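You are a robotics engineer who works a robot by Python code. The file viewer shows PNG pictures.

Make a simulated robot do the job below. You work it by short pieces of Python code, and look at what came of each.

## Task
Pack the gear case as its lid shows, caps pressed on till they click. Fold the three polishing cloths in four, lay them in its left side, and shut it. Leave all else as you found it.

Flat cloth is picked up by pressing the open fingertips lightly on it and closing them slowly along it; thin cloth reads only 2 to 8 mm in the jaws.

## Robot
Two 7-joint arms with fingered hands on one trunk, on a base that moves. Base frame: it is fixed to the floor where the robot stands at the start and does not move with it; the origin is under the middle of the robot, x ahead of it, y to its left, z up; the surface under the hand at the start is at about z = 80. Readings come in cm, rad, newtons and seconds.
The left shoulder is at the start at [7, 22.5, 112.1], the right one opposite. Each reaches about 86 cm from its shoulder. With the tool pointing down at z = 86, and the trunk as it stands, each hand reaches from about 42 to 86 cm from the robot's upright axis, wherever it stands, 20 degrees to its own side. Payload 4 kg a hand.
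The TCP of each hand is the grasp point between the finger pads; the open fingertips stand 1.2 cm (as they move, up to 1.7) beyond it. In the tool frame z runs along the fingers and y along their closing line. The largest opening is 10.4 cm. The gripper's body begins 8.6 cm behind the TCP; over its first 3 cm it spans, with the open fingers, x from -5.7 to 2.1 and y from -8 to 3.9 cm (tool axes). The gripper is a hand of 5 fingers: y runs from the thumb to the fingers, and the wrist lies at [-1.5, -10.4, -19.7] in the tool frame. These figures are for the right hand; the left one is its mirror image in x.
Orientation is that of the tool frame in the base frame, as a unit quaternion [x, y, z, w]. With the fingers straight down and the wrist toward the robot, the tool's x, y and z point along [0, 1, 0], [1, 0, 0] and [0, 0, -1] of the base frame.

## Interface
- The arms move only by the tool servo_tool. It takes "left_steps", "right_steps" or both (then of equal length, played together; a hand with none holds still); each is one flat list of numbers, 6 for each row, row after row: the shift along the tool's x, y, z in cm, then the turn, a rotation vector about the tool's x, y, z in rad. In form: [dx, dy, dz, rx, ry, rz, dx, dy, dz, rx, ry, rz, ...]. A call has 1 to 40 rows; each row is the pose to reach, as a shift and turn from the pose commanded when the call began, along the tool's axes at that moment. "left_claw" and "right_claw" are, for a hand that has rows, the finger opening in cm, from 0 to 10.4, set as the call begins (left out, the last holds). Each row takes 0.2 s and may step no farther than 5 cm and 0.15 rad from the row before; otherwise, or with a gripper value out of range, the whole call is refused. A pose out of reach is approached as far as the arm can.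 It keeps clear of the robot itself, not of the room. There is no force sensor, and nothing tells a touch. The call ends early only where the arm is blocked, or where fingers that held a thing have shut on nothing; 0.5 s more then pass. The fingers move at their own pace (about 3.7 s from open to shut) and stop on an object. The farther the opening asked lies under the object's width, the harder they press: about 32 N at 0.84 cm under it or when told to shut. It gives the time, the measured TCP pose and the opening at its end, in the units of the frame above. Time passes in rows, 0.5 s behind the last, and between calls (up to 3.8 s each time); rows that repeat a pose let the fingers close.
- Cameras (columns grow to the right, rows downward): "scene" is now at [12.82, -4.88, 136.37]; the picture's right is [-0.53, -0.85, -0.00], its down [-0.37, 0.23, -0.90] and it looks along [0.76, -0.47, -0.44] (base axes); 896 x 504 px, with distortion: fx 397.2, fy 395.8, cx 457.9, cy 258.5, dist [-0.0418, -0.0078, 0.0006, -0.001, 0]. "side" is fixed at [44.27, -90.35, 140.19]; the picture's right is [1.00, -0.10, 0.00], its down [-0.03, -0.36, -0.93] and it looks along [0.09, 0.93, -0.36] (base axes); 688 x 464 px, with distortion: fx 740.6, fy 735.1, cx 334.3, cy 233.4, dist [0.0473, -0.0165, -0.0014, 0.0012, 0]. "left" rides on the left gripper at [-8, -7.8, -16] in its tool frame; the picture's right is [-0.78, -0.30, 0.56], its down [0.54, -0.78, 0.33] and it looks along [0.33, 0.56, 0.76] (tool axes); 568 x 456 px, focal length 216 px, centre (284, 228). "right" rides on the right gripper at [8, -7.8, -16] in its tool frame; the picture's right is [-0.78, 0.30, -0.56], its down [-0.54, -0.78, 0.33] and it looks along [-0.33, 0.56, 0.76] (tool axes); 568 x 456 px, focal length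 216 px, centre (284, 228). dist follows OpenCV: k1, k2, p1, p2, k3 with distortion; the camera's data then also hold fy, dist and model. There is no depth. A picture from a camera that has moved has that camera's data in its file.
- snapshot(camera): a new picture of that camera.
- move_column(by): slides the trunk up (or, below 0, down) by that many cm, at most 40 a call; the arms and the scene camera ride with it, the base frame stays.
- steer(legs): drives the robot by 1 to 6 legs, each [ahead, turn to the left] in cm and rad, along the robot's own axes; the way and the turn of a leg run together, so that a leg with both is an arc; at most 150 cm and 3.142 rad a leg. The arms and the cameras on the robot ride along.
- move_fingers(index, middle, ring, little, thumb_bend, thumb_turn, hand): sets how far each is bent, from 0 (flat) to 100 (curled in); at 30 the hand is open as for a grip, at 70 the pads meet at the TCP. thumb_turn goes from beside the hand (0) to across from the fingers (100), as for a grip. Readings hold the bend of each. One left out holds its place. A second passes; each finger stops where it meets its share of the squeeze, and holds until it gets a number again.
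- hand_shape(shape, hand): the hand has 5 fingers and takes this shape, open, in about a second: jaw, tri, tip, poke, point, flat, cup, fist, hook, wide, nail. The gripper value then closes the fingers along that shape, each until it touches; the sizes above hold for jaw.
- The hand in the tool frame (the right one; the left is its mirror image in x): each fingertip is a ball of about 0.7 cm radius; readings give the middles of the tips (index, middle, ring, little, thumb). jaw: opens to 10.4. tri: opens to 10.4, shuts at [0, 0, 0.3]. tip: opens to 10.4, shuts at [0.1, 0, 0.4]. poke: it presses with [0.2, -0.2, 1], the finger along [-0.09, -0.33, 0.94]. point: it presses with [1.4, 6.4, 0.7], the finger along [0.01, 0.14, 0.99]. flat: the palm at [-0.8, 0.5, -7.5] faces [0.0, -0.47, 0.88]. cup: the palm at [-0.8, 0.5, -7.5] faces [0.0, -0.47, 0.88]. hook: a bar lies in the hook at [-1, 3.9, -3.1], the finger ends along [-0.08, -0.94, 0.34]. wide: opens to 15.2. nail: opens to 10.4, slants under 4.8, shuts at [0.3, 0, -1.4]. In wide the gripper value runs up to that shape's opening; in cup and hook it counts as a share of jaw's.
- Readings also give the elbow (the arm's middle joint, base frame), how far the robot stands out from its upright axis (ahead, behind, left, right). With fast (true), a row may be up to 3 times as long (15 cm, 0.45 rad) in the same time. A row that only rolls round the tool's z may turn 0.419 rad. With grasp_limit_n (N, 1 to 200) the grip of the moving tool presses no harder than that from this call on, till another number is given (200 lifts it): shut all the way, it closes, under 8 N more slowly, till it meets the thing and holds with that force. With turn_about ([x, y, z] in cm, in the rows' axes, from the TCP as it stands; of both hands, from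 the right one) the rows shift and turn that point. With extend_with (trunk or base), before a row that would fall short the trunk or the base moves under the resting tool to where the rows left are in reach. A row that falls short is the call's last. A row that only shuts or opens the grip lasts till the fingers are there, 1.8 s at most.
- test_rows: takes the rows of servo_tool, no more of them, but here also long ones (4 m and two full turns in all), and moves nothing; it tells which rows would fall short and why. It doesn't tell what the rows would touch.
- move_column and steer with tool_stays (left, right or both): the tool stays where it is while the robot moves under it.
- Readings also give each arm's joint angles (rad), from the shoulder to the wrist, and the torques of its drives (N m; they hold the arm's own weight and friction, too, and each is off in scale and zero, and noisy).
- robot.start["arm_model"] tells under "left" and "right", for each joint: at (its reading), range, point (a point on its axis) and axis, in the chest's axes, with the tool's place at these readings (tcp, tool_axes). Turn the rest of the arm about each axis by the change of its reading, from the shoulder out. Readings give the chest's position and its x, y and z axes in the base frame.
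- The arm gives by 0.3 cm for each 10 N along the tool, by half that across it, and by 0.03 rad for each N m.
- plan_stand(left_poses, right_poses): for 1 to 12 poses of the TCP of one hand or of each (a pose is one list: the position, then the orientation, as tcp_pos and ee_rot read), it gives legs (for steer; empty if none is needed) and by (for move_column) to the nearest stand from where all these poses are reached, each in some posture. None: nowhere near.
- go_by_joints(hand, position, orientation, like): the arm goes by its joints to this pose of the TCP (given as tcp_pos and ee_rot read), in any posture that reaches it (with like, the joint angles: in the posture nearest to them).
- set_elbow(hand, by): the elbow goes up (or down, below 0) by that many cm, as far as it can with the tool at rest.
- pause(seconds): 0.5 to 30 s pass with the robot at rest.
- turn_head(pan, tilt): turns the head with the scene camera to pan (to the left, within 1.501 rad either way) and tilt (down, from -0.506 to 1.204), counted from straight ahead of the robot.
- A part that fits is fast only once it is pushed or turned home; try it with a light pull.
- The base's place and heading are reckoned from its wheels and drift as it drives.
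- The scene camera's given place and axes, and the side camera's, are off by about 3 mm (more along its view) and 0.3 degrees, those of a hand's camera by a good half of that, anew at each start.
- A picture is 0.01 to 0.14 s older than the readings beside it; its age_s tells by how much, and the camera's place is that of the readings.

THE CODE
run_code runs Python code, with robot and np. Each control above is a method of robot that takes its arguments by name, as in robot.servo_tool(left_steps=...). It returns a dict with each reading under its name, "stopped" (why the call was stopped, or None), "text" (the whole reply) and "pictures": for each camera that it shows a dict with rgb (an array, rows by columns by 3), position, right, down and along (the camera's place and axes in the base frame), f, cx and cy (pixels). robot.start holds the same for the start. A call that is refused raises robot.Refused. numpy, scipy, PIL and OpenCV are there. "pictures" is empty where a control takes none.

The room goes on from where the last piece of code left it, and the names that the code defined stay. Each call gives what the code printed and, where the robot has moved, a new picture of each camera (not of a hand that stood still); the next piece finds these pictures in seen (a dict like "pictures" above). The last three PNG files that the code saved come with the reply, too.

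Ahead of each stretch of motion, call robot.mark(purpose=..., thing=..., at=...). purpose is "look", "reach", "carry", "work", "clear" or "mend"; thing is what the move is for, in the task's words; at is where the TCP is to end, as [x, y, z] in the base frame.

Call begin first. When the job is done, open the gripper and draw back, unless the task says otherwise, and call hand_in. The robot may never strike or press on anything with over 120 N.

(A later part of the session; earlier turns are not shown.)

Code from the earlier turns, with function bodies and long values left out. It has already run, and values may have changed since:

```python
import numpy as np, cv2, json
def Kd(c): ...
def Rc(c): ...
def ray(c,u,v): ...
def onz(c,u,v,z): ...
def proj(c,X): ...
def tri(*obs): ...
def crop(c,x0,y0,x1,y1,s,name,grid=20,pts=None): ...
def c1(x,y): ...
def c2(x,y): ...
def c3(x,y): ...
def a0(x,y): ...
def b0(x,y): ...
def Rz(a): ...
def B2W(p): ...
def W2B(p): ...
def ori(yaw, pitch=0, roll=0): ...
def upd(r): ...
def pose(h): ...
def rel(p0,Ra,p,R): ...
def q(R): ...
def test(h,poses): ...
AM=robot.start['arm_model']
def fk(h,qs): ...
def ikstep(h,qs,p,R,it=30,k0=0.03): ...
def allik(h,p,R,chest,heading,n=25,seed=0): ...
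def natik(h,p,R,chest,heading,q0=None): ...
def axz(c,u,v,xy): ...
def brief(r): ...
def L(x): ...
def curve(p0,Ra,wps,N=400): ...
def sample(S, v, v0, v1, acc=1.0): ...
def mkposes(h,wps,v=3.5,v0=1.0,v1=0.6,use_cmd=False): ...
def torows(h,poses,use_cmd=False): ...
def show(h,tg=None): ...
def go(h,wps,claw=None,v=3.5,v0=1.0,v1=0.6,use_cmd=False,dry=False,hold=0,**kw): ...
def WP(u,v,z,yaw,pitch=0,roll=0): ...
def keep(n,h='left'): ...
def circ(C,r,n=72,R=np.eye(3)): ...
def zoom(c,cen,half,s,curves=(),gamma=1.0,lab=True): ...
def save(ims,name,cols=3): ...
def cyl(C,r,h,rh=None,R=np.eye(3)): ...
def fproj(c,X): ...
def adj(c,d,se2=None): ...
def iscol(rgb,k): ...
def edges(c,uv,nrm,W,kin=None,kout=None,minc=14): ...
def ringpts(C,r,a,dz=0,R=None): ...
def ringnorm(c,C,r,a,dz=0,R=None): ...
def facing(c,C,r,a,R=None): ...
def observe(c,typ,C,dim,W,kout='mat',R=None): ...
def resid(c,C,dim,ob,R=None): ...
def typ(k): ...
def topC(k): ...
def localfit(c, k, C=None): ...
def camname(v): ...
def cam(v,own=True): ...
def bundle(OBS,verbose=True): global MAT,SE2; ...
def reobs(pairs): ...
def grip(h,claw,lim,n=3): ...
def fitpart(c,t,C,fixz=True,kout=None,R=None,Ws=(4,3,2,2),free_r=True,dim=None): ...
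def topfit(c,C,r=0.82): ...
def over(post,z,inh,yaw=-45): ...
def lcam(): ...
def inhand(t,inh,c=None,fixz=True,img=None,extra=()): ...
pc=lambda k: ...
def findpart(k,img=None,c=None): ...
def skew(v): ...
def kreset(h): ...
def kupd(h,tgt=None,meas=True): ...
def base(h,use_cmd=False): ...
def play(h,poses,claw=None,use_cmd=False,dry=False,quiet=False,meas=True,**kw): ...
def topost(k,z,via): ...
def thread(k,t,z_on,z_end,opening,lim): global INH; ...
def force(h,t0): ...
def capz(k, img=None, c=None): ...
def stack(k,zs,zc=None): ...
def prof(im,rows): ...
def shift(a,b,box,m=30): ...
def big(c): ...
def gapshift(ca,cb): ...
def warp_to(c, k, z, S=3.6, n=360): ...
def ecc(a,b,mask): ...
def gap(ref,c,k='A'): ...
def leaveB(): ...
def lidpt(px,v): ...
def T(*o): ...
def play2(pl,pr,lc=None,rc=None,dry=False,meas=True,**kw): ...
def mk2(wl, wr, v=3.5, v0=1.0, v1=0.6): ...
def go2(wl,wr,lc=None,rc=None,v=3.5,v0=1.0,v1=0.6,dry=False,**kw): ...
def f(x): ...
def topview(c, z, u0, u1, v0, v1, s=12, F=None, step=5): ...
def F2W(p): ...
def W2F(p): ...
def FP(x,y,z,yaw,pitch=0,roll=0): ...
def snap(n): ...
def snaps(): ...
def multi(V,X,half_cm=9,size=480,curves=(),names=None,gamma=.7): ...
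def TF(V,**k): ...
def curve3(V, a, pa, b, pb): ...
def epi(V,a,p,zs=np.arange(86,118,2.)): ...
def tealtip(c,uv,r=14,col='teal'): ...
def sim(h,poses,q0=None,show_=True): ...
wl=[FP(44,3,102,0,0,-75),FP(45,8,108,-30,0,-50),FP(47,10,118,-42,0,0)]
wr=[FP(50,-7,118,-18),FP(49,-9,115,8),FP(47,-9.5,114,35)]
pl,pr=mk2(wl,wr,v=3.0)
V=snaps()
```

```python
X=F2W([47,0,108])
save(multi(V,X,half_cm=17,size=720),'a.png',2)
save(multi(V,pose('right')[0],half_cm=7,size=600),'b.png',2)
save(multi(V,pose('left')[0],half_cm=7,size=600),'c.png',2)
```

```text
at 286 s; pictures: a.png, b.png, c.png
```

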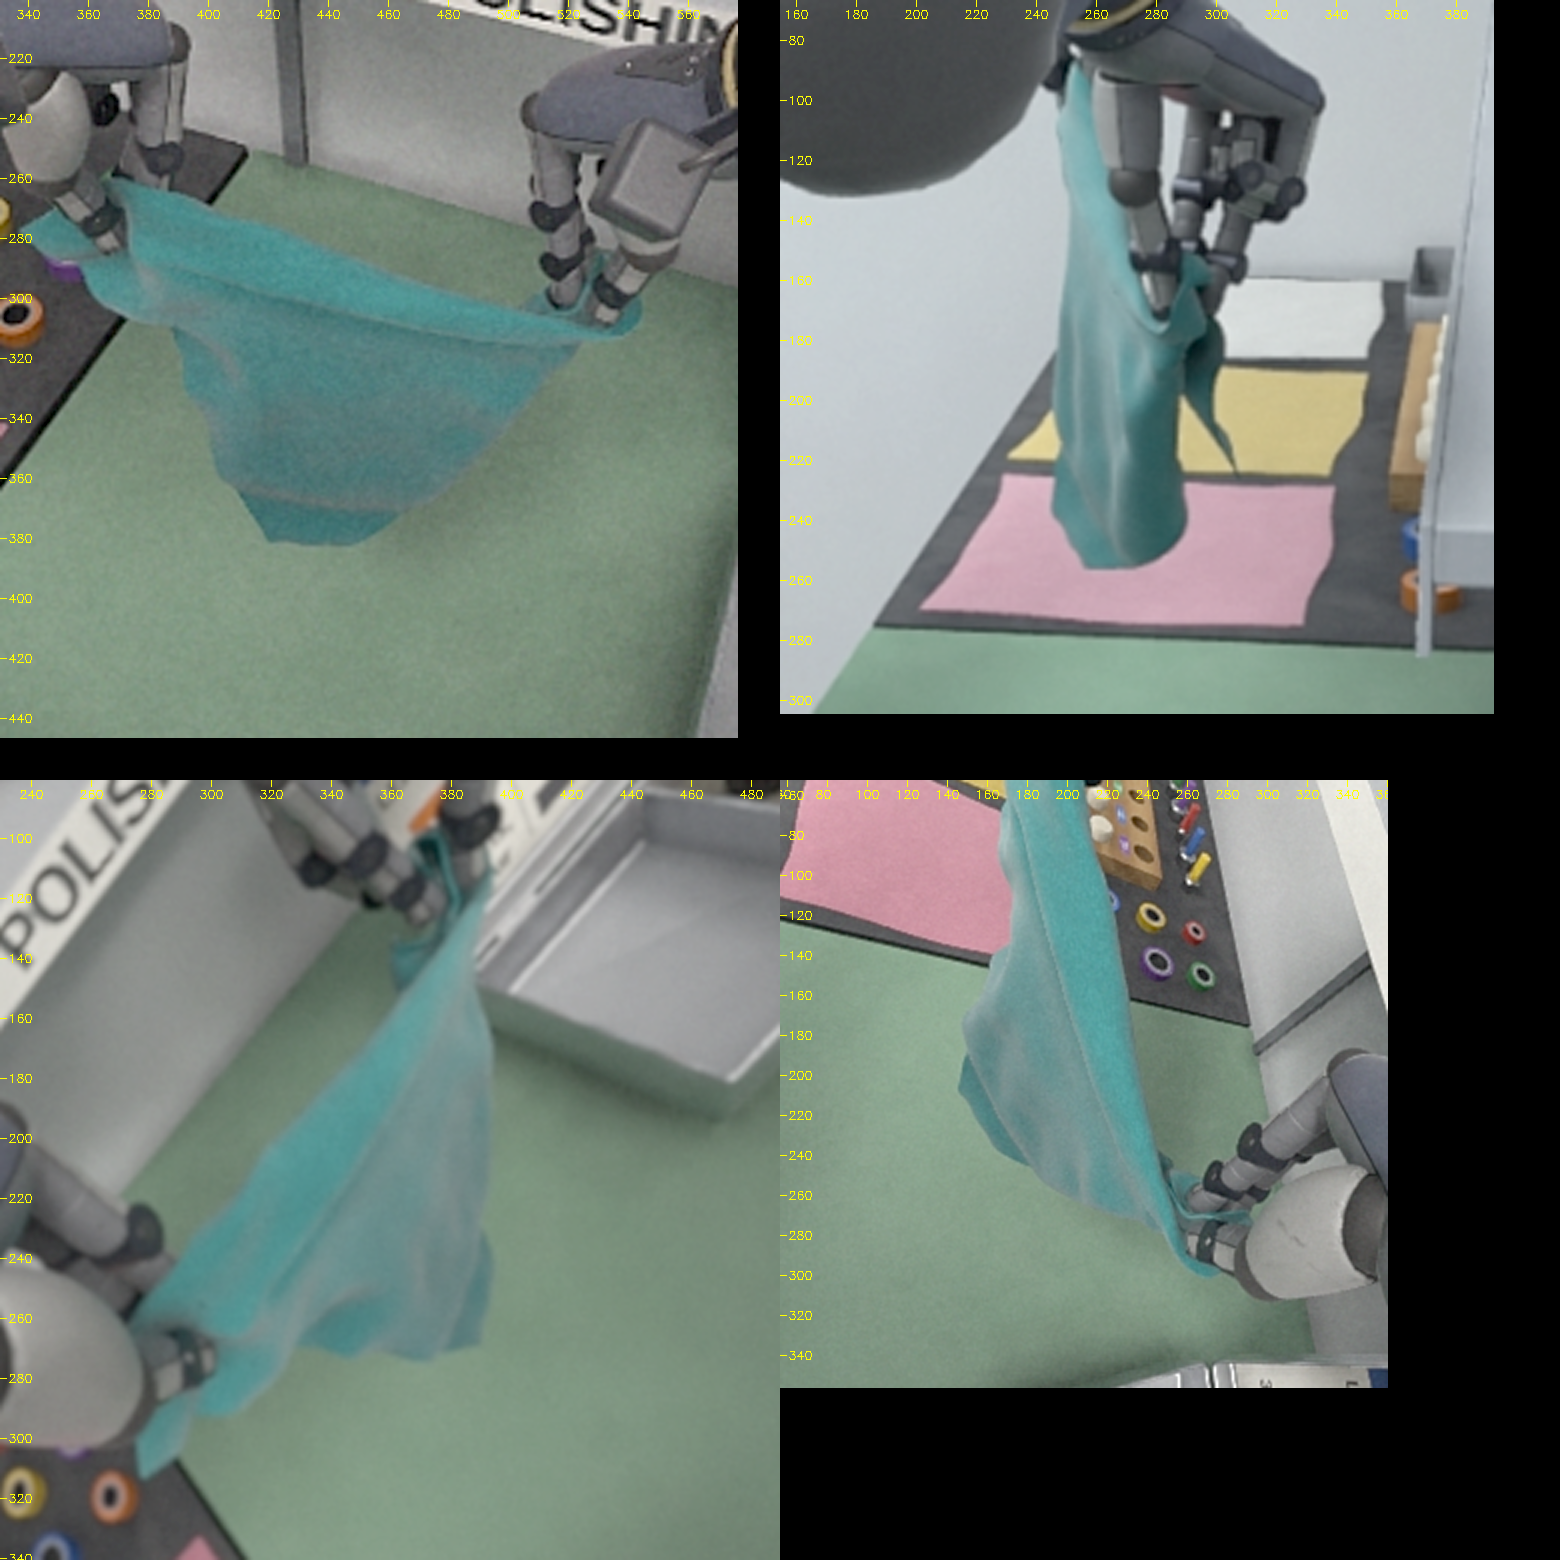

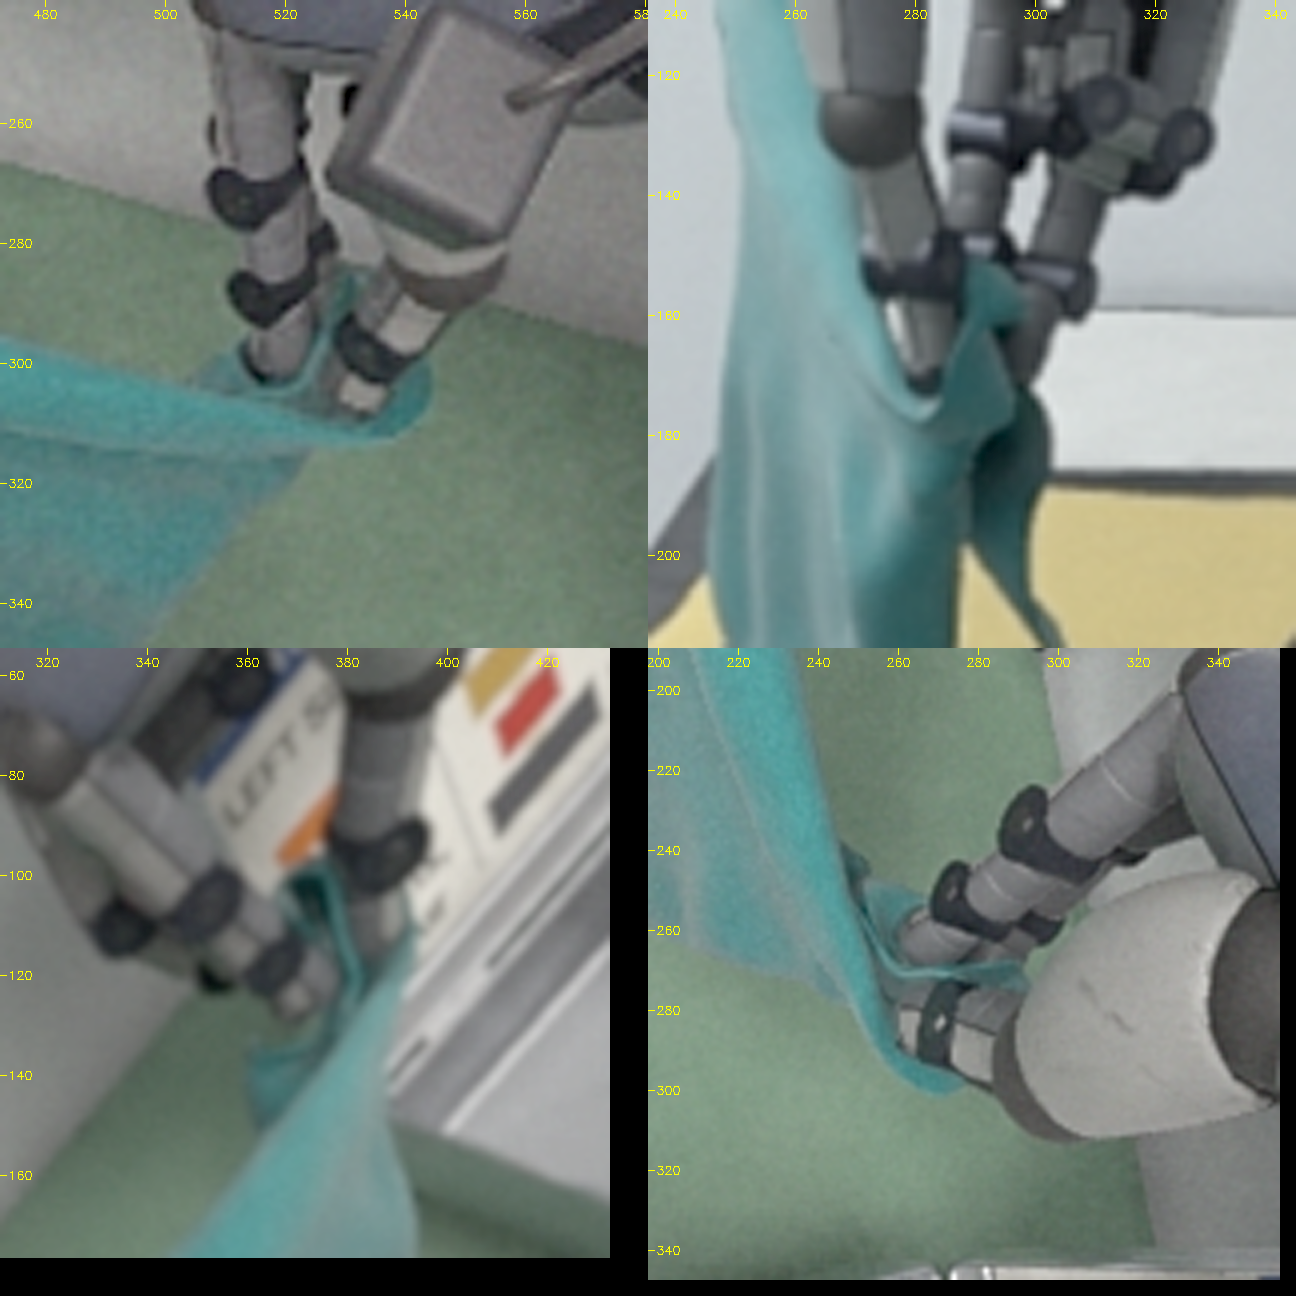

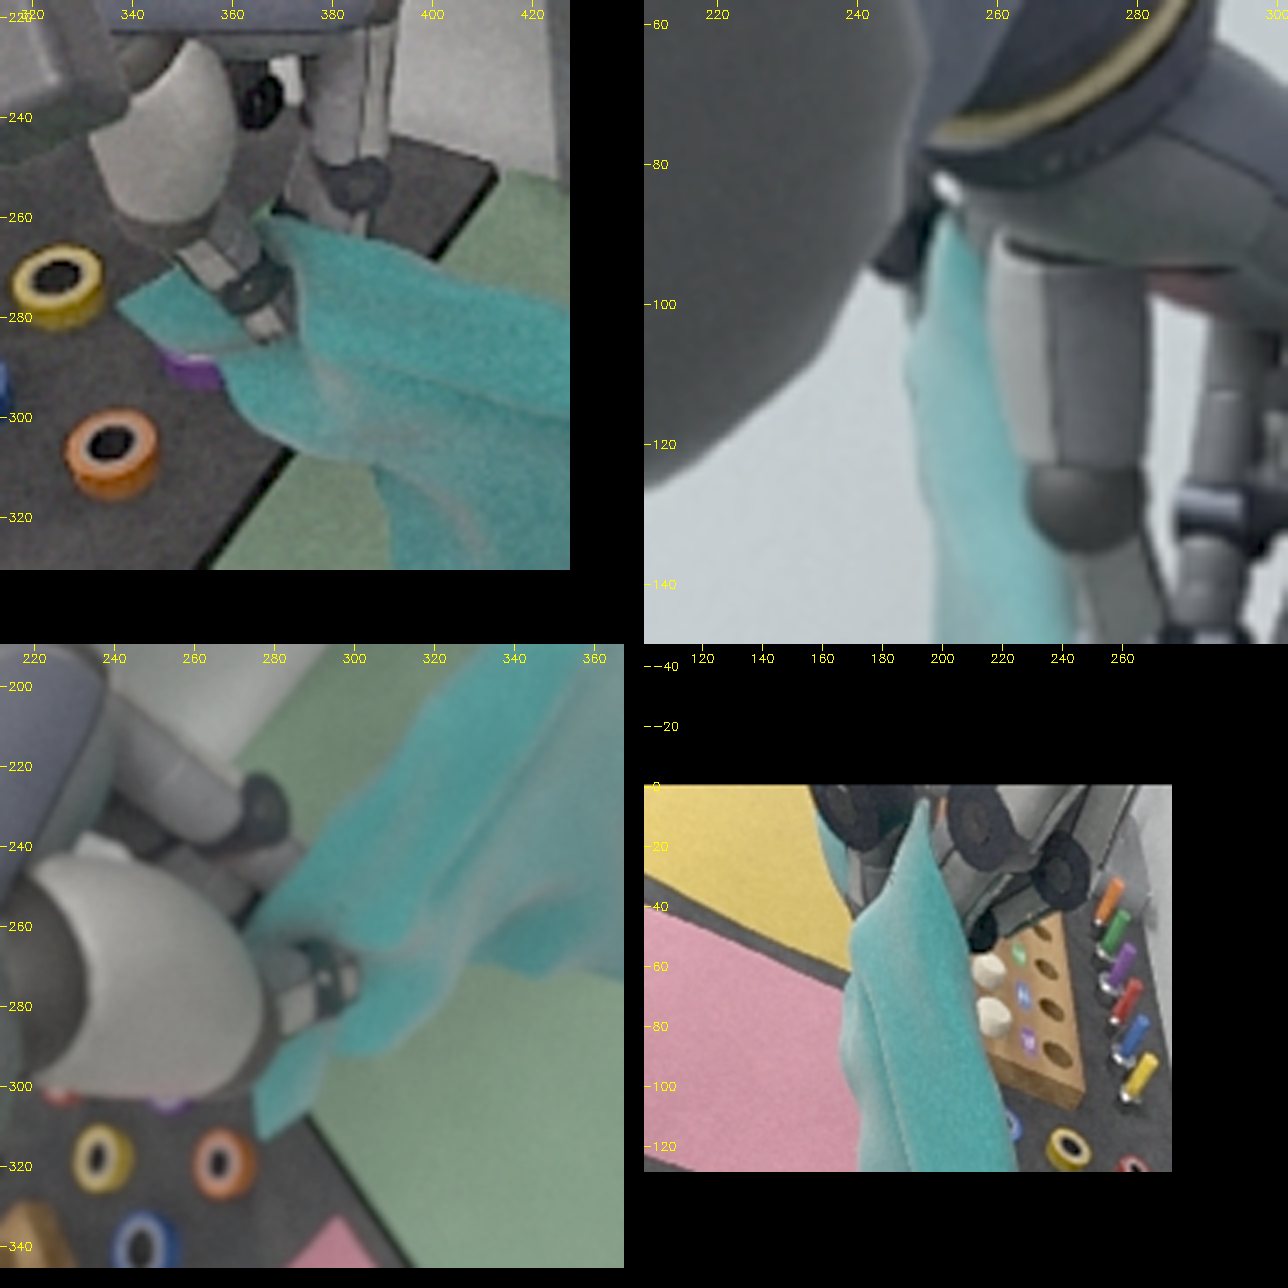

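```python
tipL=TF(V,scene=(338,277),left=(277,312))
p,R=pose('left');print('tip in left tool',(R.T@(tipL-p)).round(2))
wl=[FP(47.5,8,120,-35),FP(48,6,122,-20),FP(48,5,122,-10)]
wr=[FP(46,-14,114,35,0,15),FP(45,-15,107,25,0,50),FP(45,-13,101,5,0,80)]
pl,pr=mk2(wl,wr,v=3.5)
play2(pl,pr,dry=True)
sim('right',pr)
```

```text
[ 46.57  13.84 117.97] [0.06, 0.06]
tip in left tool [ 2.64 -2.88  0.03]
17 rows ['every row is in reach']
0 [ 1.64  0.9  -1.54  2.18  1.26 -1.09  0.76] 0.0 elb [ 28. -47. 132.] wr [ 40. -18. 134.]
3 [ 1.53  1.11 -1.48  2.11  1.59 -0.91  0.51] 0.0 elb [ 23. -51. 130.] wr [ 42. -27. 132.]
6 [ 1.32  1.21 -1.46  2.04  1.86 -0.69  0.32] 0.0 elb [ 20. -53. 127.] wr [ 42. -31. 125.]
9 [ 1.01  1.23 -1.36  1.94  2.27 -0.51 -0.01] 0.0 elb [ 18. -53. 124.] wr [ 42. -35. 116.]
12 [ 0.53  1.16 -1.04  1.9   2.65 -0.39 -0.36] 0.0 elb [ 15. -52. 118.] wr [ 39. -35. 108.]
15 [ 0.2   1.02 -0.73  1.85  2.67 -0.39 -0.41] 0.0 elb [ 12. -50. 113.] wr [ 37. -34. 104.]
16 [ 0.15  0.98 -0.68  1.85  2.63 -0.4  -0.39] 0.0 elb [ 11. -49. 112.] wr [ 36. -34. 103.]
at 286 s; pictures: scene, side
```

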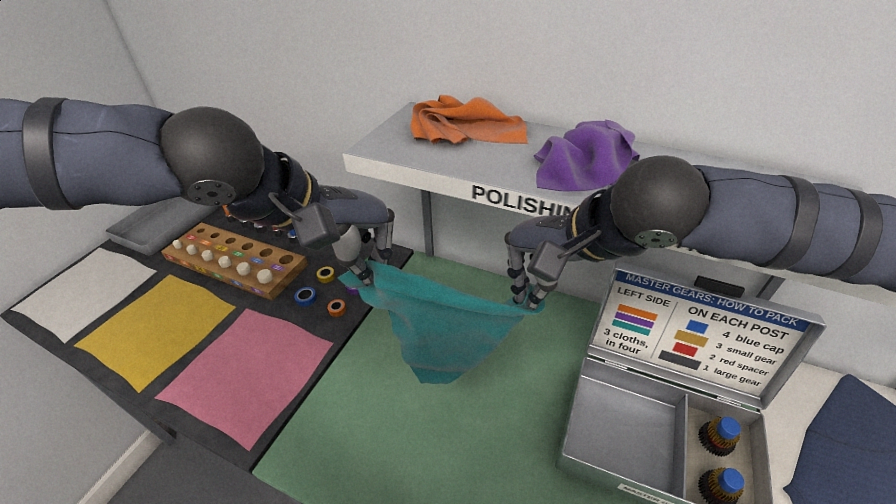

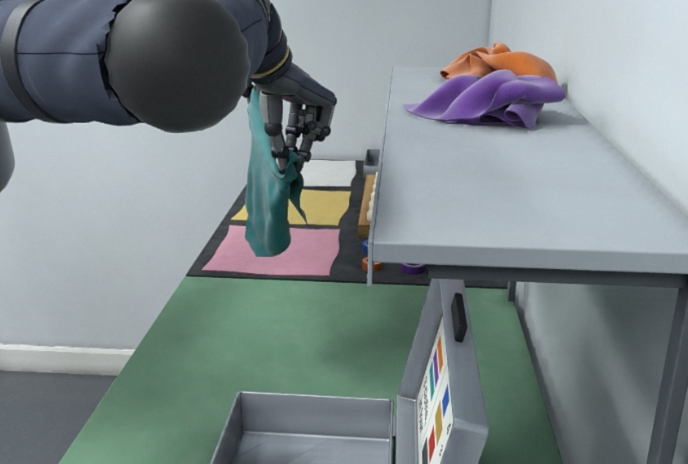

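```python
robot.mark(purpose='mend',thing='teal polishing cloth',at=L(F2W([45,-13,101])))
wl=[FP(47.3,8,119.5,-38),FP(48,6,121.5,-22),FP(48,5,122,-10)]
wr=[FP(46.5,-11.5,113.5,35,0,10),FP(45,-15,107,25,0,48),FP(45,-13,101,5,0,80)]
pl,pr=mk2(wl,wr,v=3.5,v0=0.5)
r=play2(pl,pr,rc=6.0)
V=snaps()
save(multi(V,F2W([47,2,106]),half_cm=20,size=720),'a.png',2)
```

```text
left t=289.4 B=[ 42.23  23.34 122.  ] w=0.0 q=[ 2.4   0.48 -2.11  2.09  1.5  -1.    1.44] elb=[ 12.  44. 152.] chest=130.48 err=[-0.   -0.02  0.  ] rerr=[ 0.004  0.002 -0.002]
right t=289.4 B=[ 46.58   5.55 100.92] w=6.09 q=[ 0.18  1.   -0.73  1.84  2.71 -0.39 -0.45] elb=[ 30. -41. 112.] chest=130.48 err=[ 0.08 -0.07 -0.08] rerr=[-0.     0.002  0.003]
at 290 s; pictures: scene, right, left, side, a.png
```

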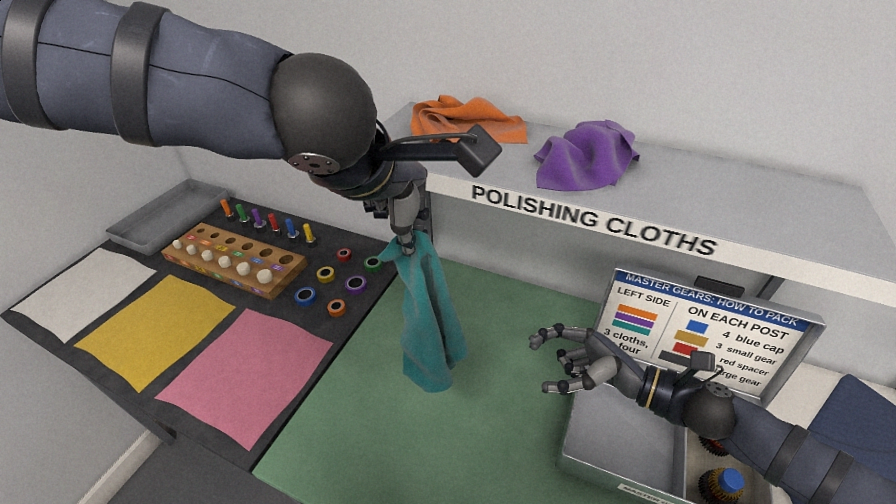

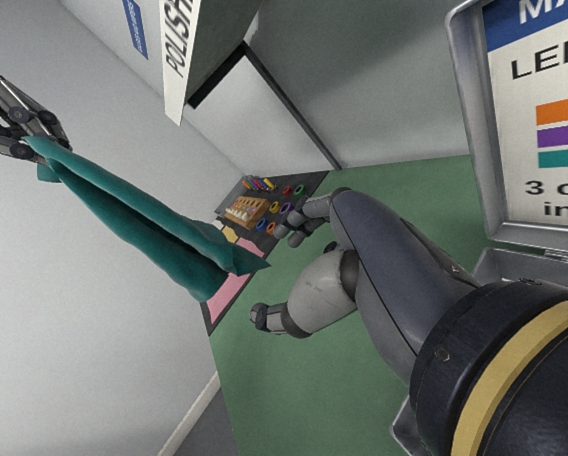

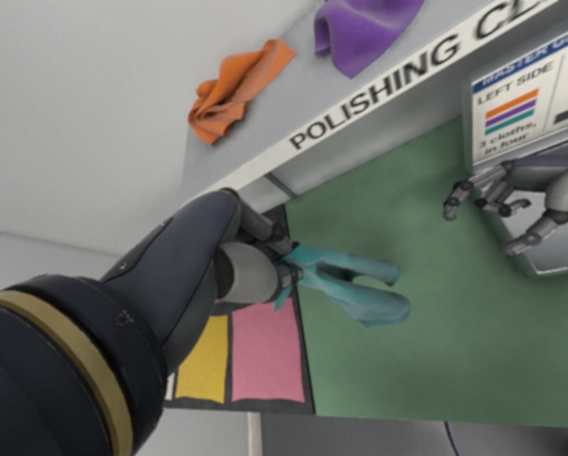

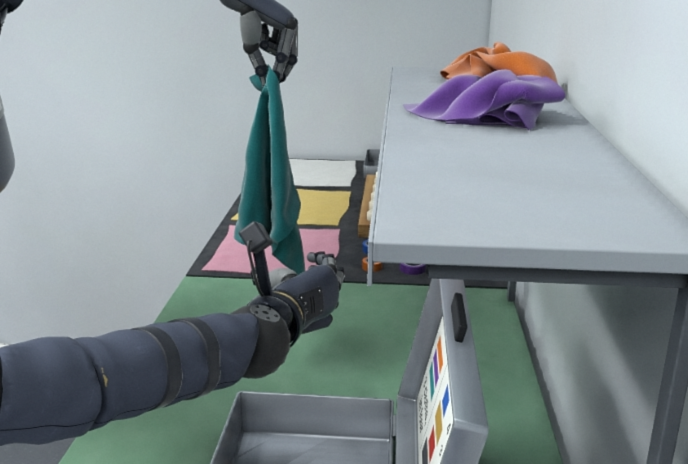

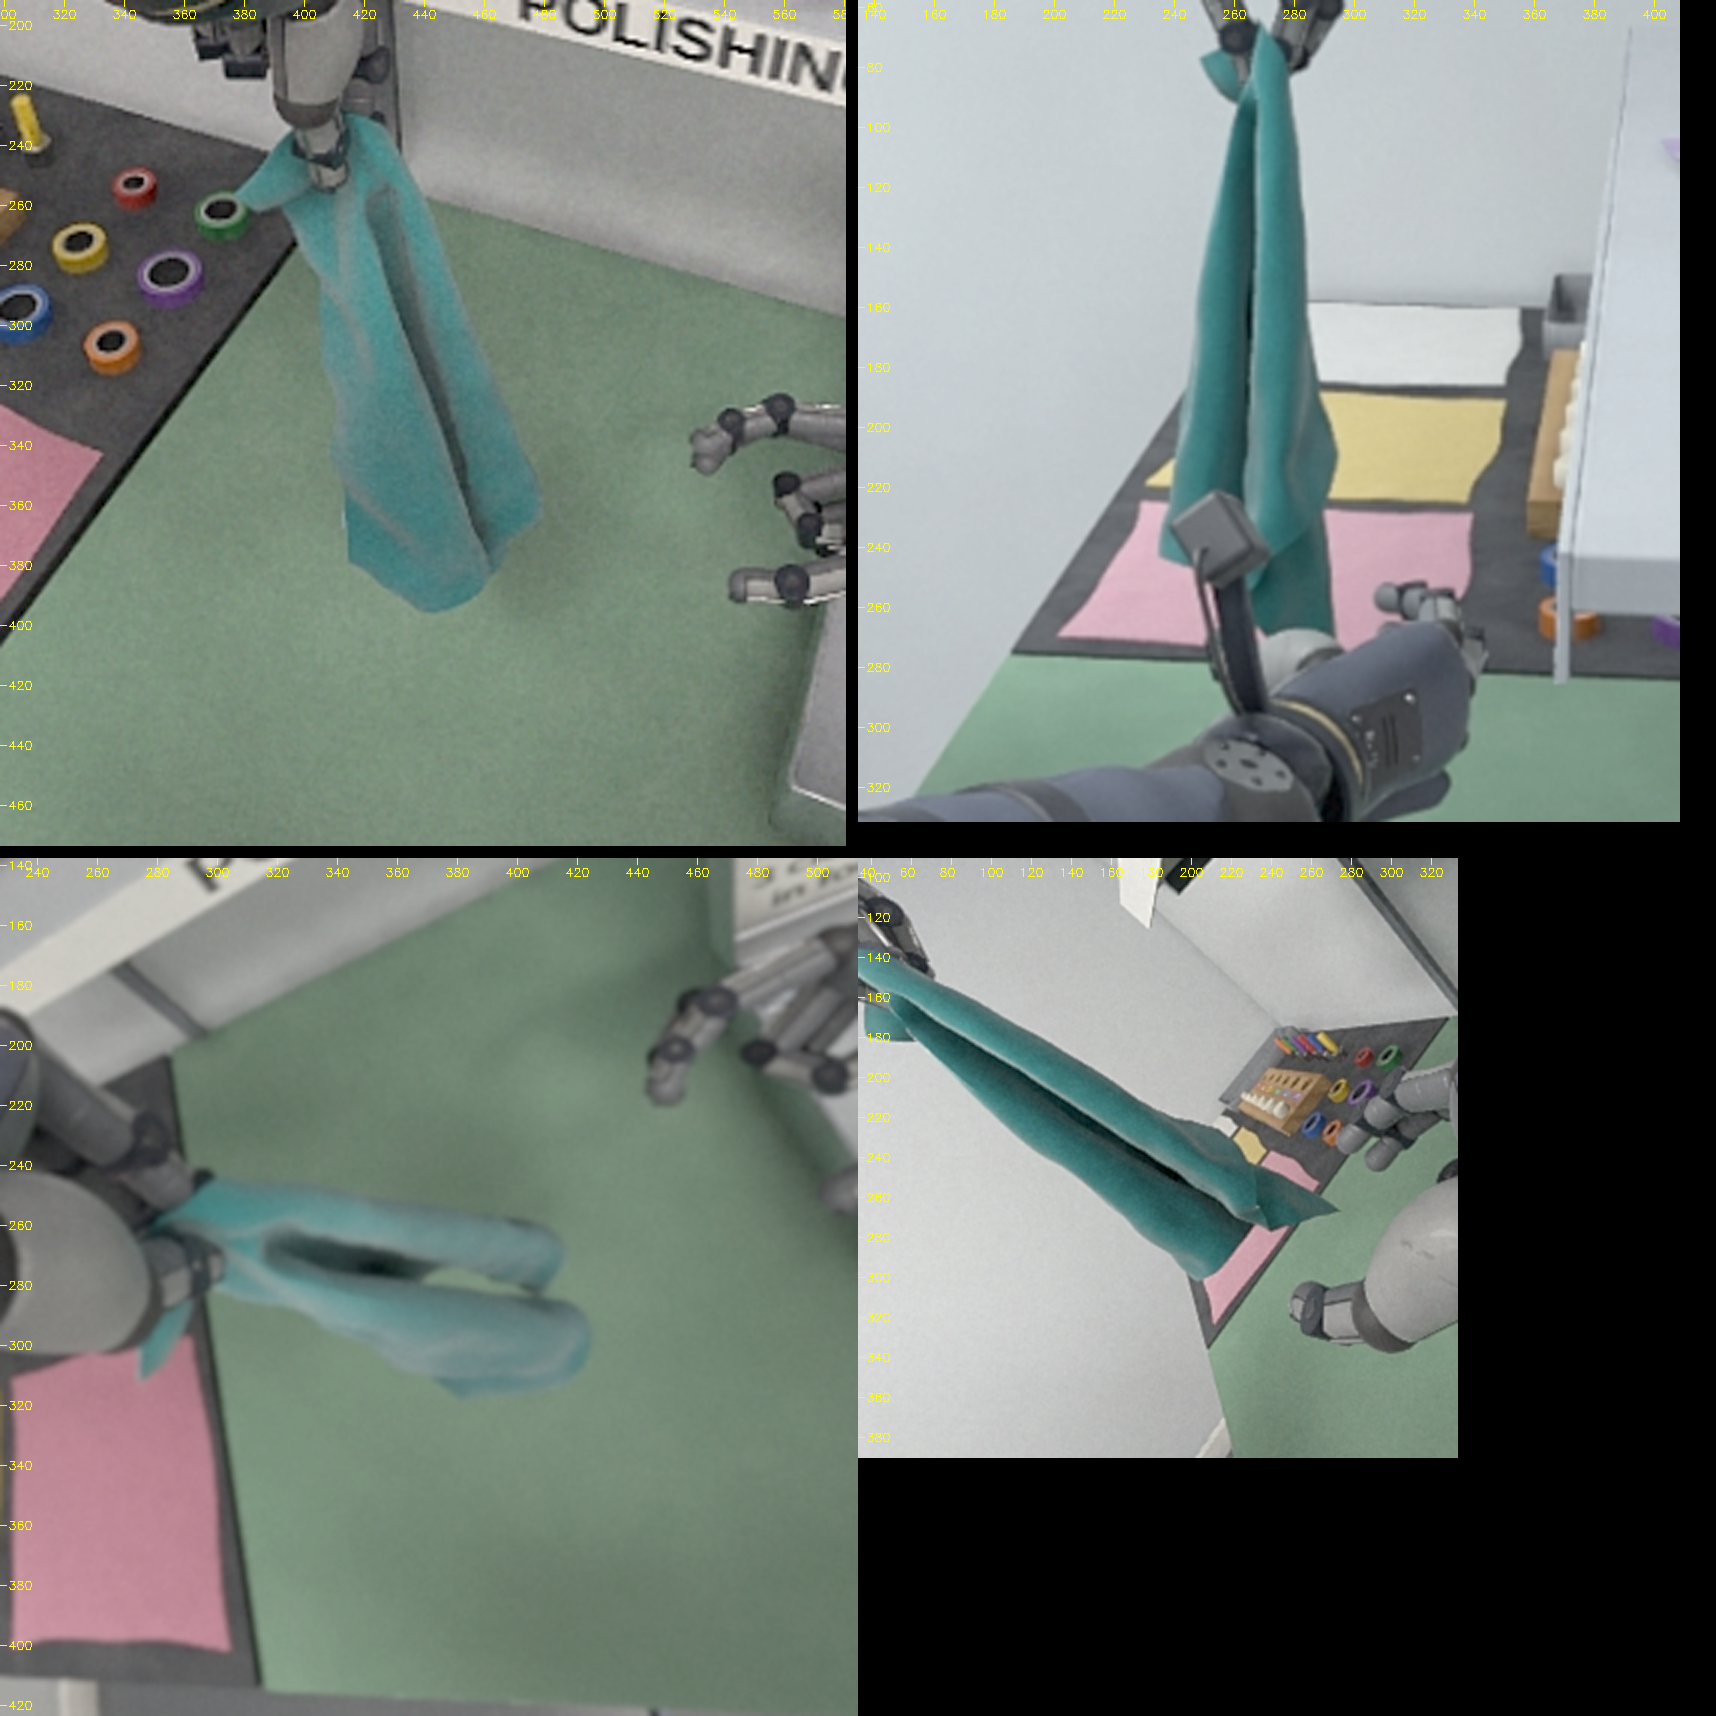

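```python
V=snaps();Vh=V
ims=[zoom(V['scene'],(445,355),45,8,gamma=.8),zoom(V['side'],(272,235),45,8,gamma=.6),zoom(V['left'],(385,285),45,8,gamma=.9),zoom(V['right'],(228,260),45,8,gamma=.55)]
save(ims,'a.png',2)
for n in V: print(n,W2F(V[n]['position']).round(1))
```

```text
scene [ 13.2  -0.4 152.2]
side [ 24.  -98.1 140.2]
left [ 39.   -1.5 138.1]
right [ 38.8 -28.1 111.5]
at 294 s; pictures: a.png
```

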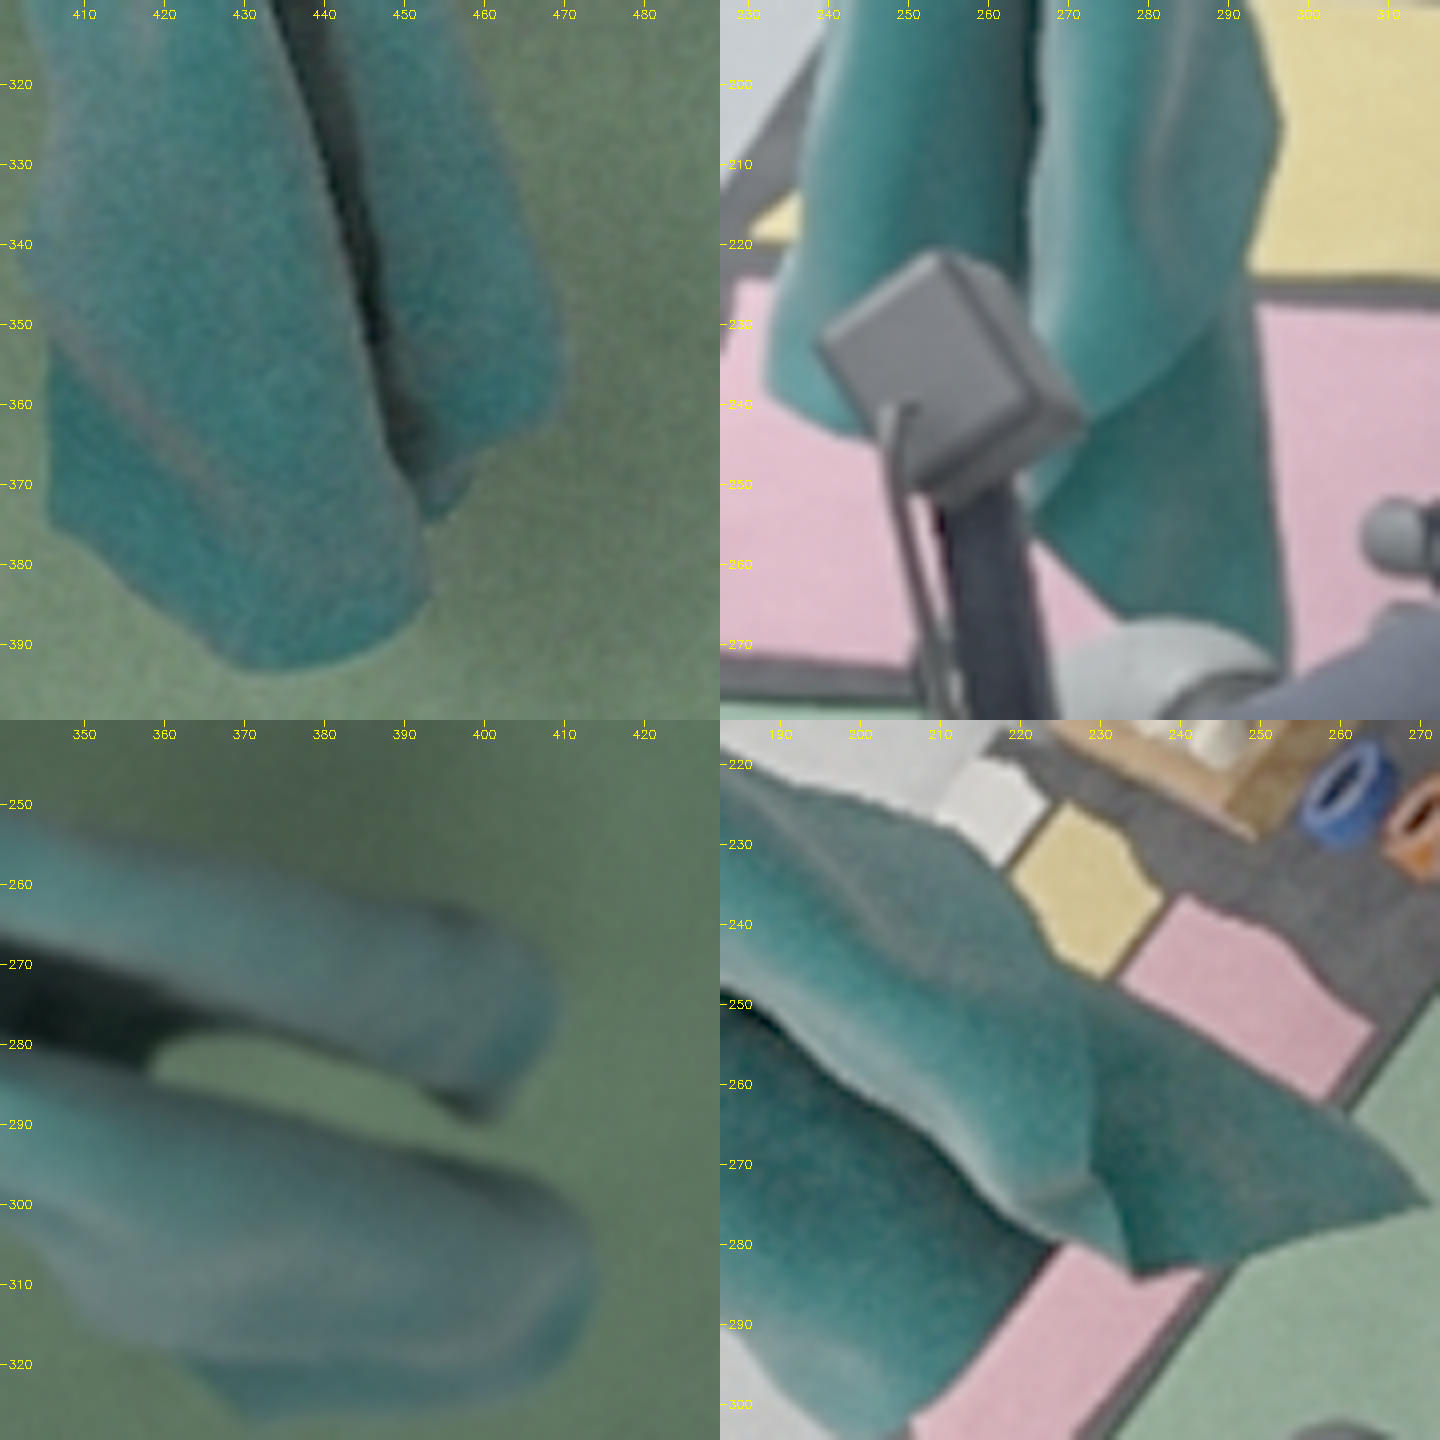

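```python
V=snaps();Vh=V
ims=[zoom(V['scene'],(435,355),45,8,gamma=.8),zoom(V['side'],(272,235),45,8,gamma=.6),zoom(V['left'],(385,285),45,8,gamma=.9),zoom(V['right'],(228,260),45,8,gamma=.55)]
save(ims,'a.png',2)
```

```text
at 295 s; pictures: a.png
```

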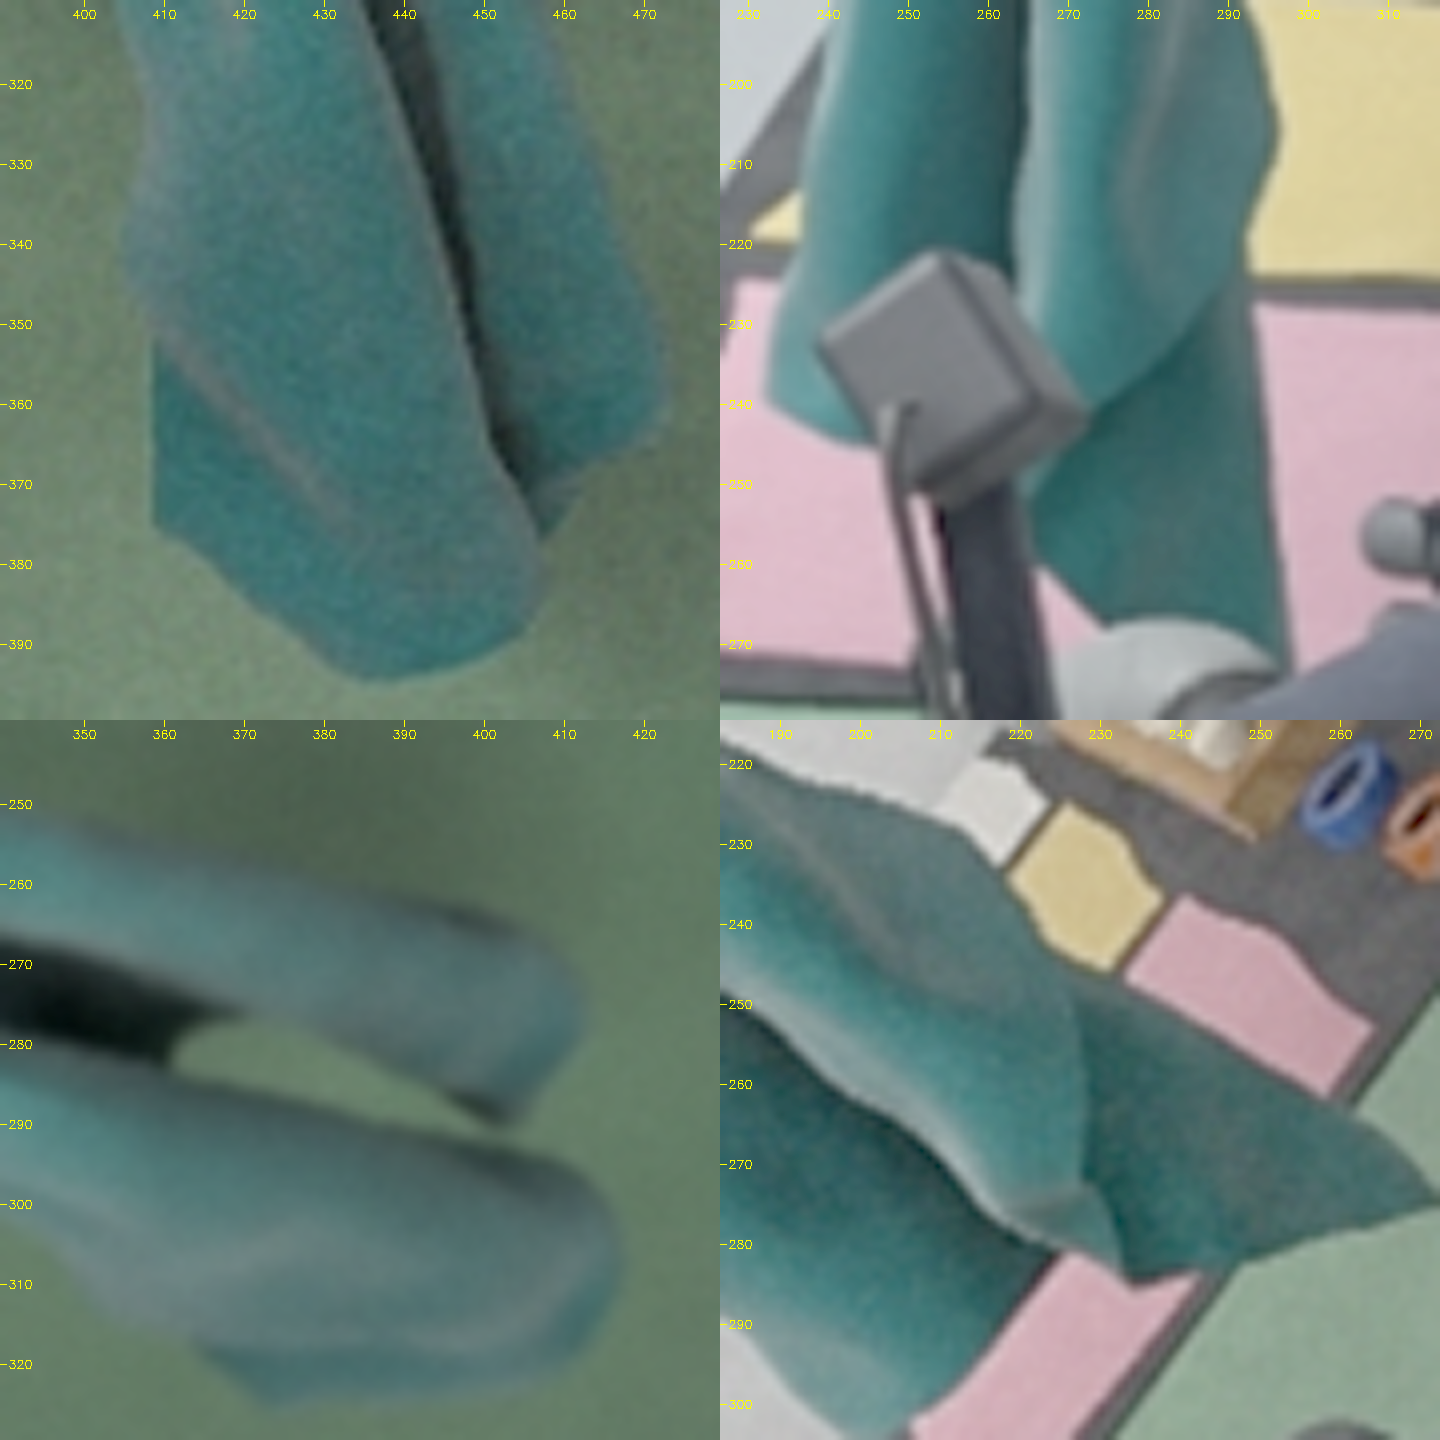

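```python
Cb=TF(V,scene=(409,375.5),left=(373,325))
print('front lobe bottom edge')
e1=curve3(V,'scene',[(409,375.5),(416,380),(424,386),(432,393),(438,394.5),(446,392),(454,388)],'left',[(373,325),(385,324),(398,323),(408,320),(415,314),(417.5,305),(414,298)])
print('front lobe side edge')
e2=curve3(V,'scene',[(409,370),(409,362),(409,353),(405.5,343),(406,335),(408,325)],'left',[(373,325),(367,320),(362,317),(354,313),(346,304),(340,300),(320,288)])
print('back lobe bottom edge')
e3=curve3(V,'side',[(296,206),(294.5,213),(292,223),(286,231),(280,236),(273,241)],'right',[(205,224),(213,229),(219,236),(224,244),(227,252),(228,262),(227,272)])
TF(V,side=(296,206),right=(213,229))
TF(V,scene=(458,377),left=(402,290),right=(234.5,285))
```

```text
[ 43.11   6.44 101.08] [0.05, 0.05]
front lobe bottom edge
(409, 375.5) [ 43.1   6.4 101.1] 0.05
(416, 380) [ 42.7   5.5 100.6] 0.02
(424, 386) [42.1  4.4 99.9] 0.0
(432, 393) [41.6  3.2 98.8] 0.0
(438, 394.5) [41.4  2.4 98.8] 0.0
(446, 392) [41.3  1.2 99.5] 0.01
(454, 388) [41.8  0.1 99.8] 0.01
front lobe side edge
(409, 370) [ 43.7   6.5 101.6] 0.0
(409, 362) [ 44.1   6.4 103.1] 0.0
(409, 353) [ 44.3   6.2 105. ] 0.01
(405.5, 343) [ 46.    6.9 105. ] 0.0
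(406, 335) [ 46.7   6.8 106. ] 0.0
(408, 325) [ 46.4   6.2 108.7] 0.0
back lobe bottom edge
(296, 206) [ 50.6   2.  104. ] 0.0
(294.5, 213) [ 50.2   1.2 103.2] 0.01
(292, 223) [ 50.3   3.3 100.8] 0.0
(286, 231) [ 48.8   1.2 100.5] 0.0
(280, 236) [ 47.5  -0.4 100.4] 0.0
(273, 241) [46.4 -0.5 99.8] 0.01
[ 51.05   3.21 103.43] [0.12, 0.12]
[44.99 -0.31 97.56] [0.25, 0.26, 0.09]
at 295 s; pictures: none, as the robot has not moved
```

```python
print(np.array(AM['left']['range']).round(2).tolist())
for yw in (-100,-125,-145):
    ps=mkposes('left',[FP(46,7,122,-55),FP(44,7,122,yw)],v=4)
    print(yw);play('left',ps,dry=True);sim('left',ps[-1:] if False else ps,show_=False).round(2)
    print(sim('left',ps,show_=False).round(2))
```

```text
[[-1.15, 2.97], [-0.4, 2.57], [-2.57, 2.57], [0.03, 2.51], [-2.86, 2.86], [-2.01, 2.01], [-3.0, 3.0]]
-100
16 rows every row is in reach
[ 1.78  0.76 -1.49  1.84  2.17 -1.23 -0.66]
-125
19 rows every row is in reach
[ 1.7   0.63 -1.4   1.66  2.27 -1.5  -1.07]
-145
22 rows every row is in reach
[ 1.67  0.52 -1.38  1.54  2.31 -1.72 -1.35]
at 295 s; pictures: scene, side
```

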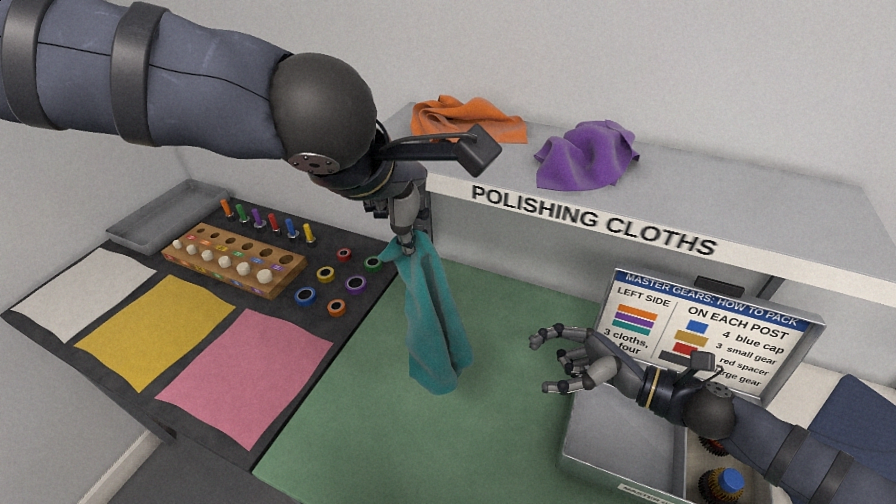

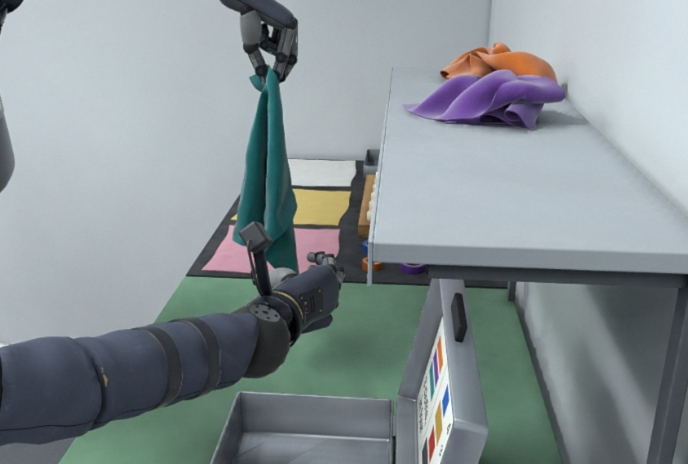

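```python
robot.mark(purpose='work',thing='teal polishing cloth',at=L(F2W([45,2,122])))
r=go('left',[FP(46.5,4,122,-70),FP(45,2,122,-140)],v=4.2,v1=1.0)
```

```text
left t=299.0 B=[ 40.59  19.46 121.95] w=0.0 q=[ 1.79  0.42 -1.55  1.47  2.4  -1.55 -1.33] elb=[ 21.  46. 137.] chest=130.4 err=[-0.05  0.04 -0.05] rerr=[-0.    -0.002  0.001]
at 299 s; pictures: scene, left, side
```

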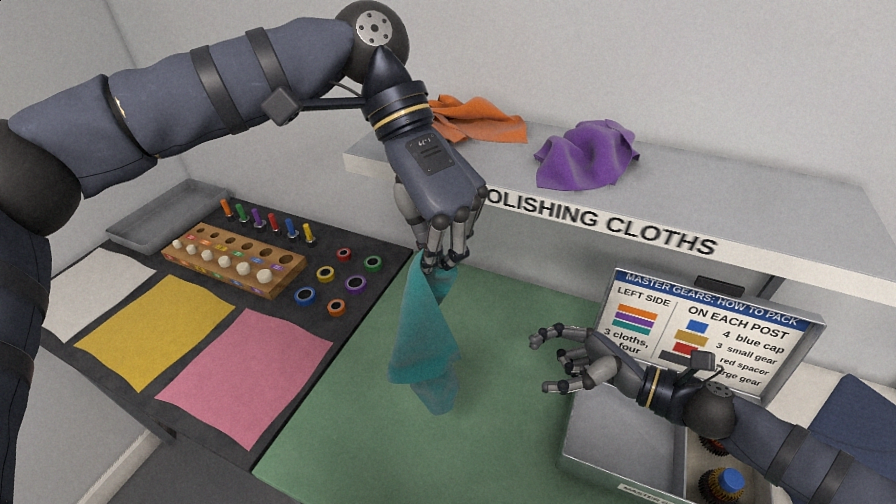

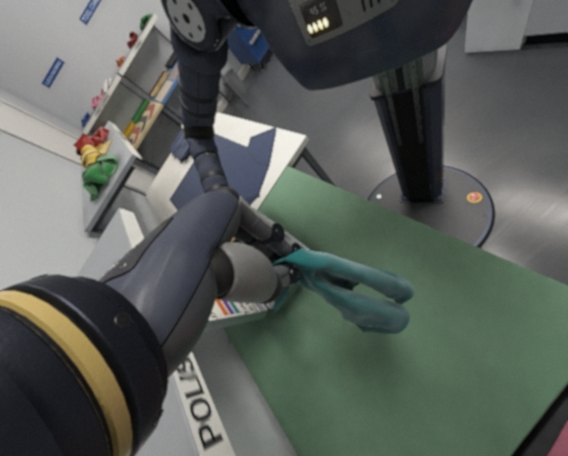

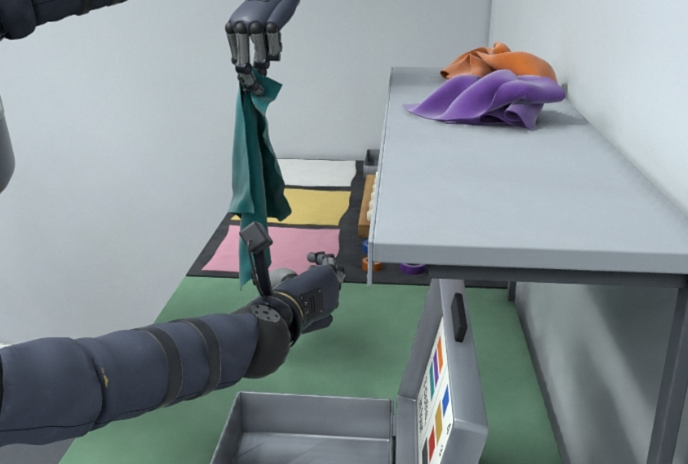

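```python
V=snaps()
save(multi(V,F2W([45,1,103]),half_cm=11,size=720),'a.png',2)
```

```text
at 299 s; pictures: a.png
```

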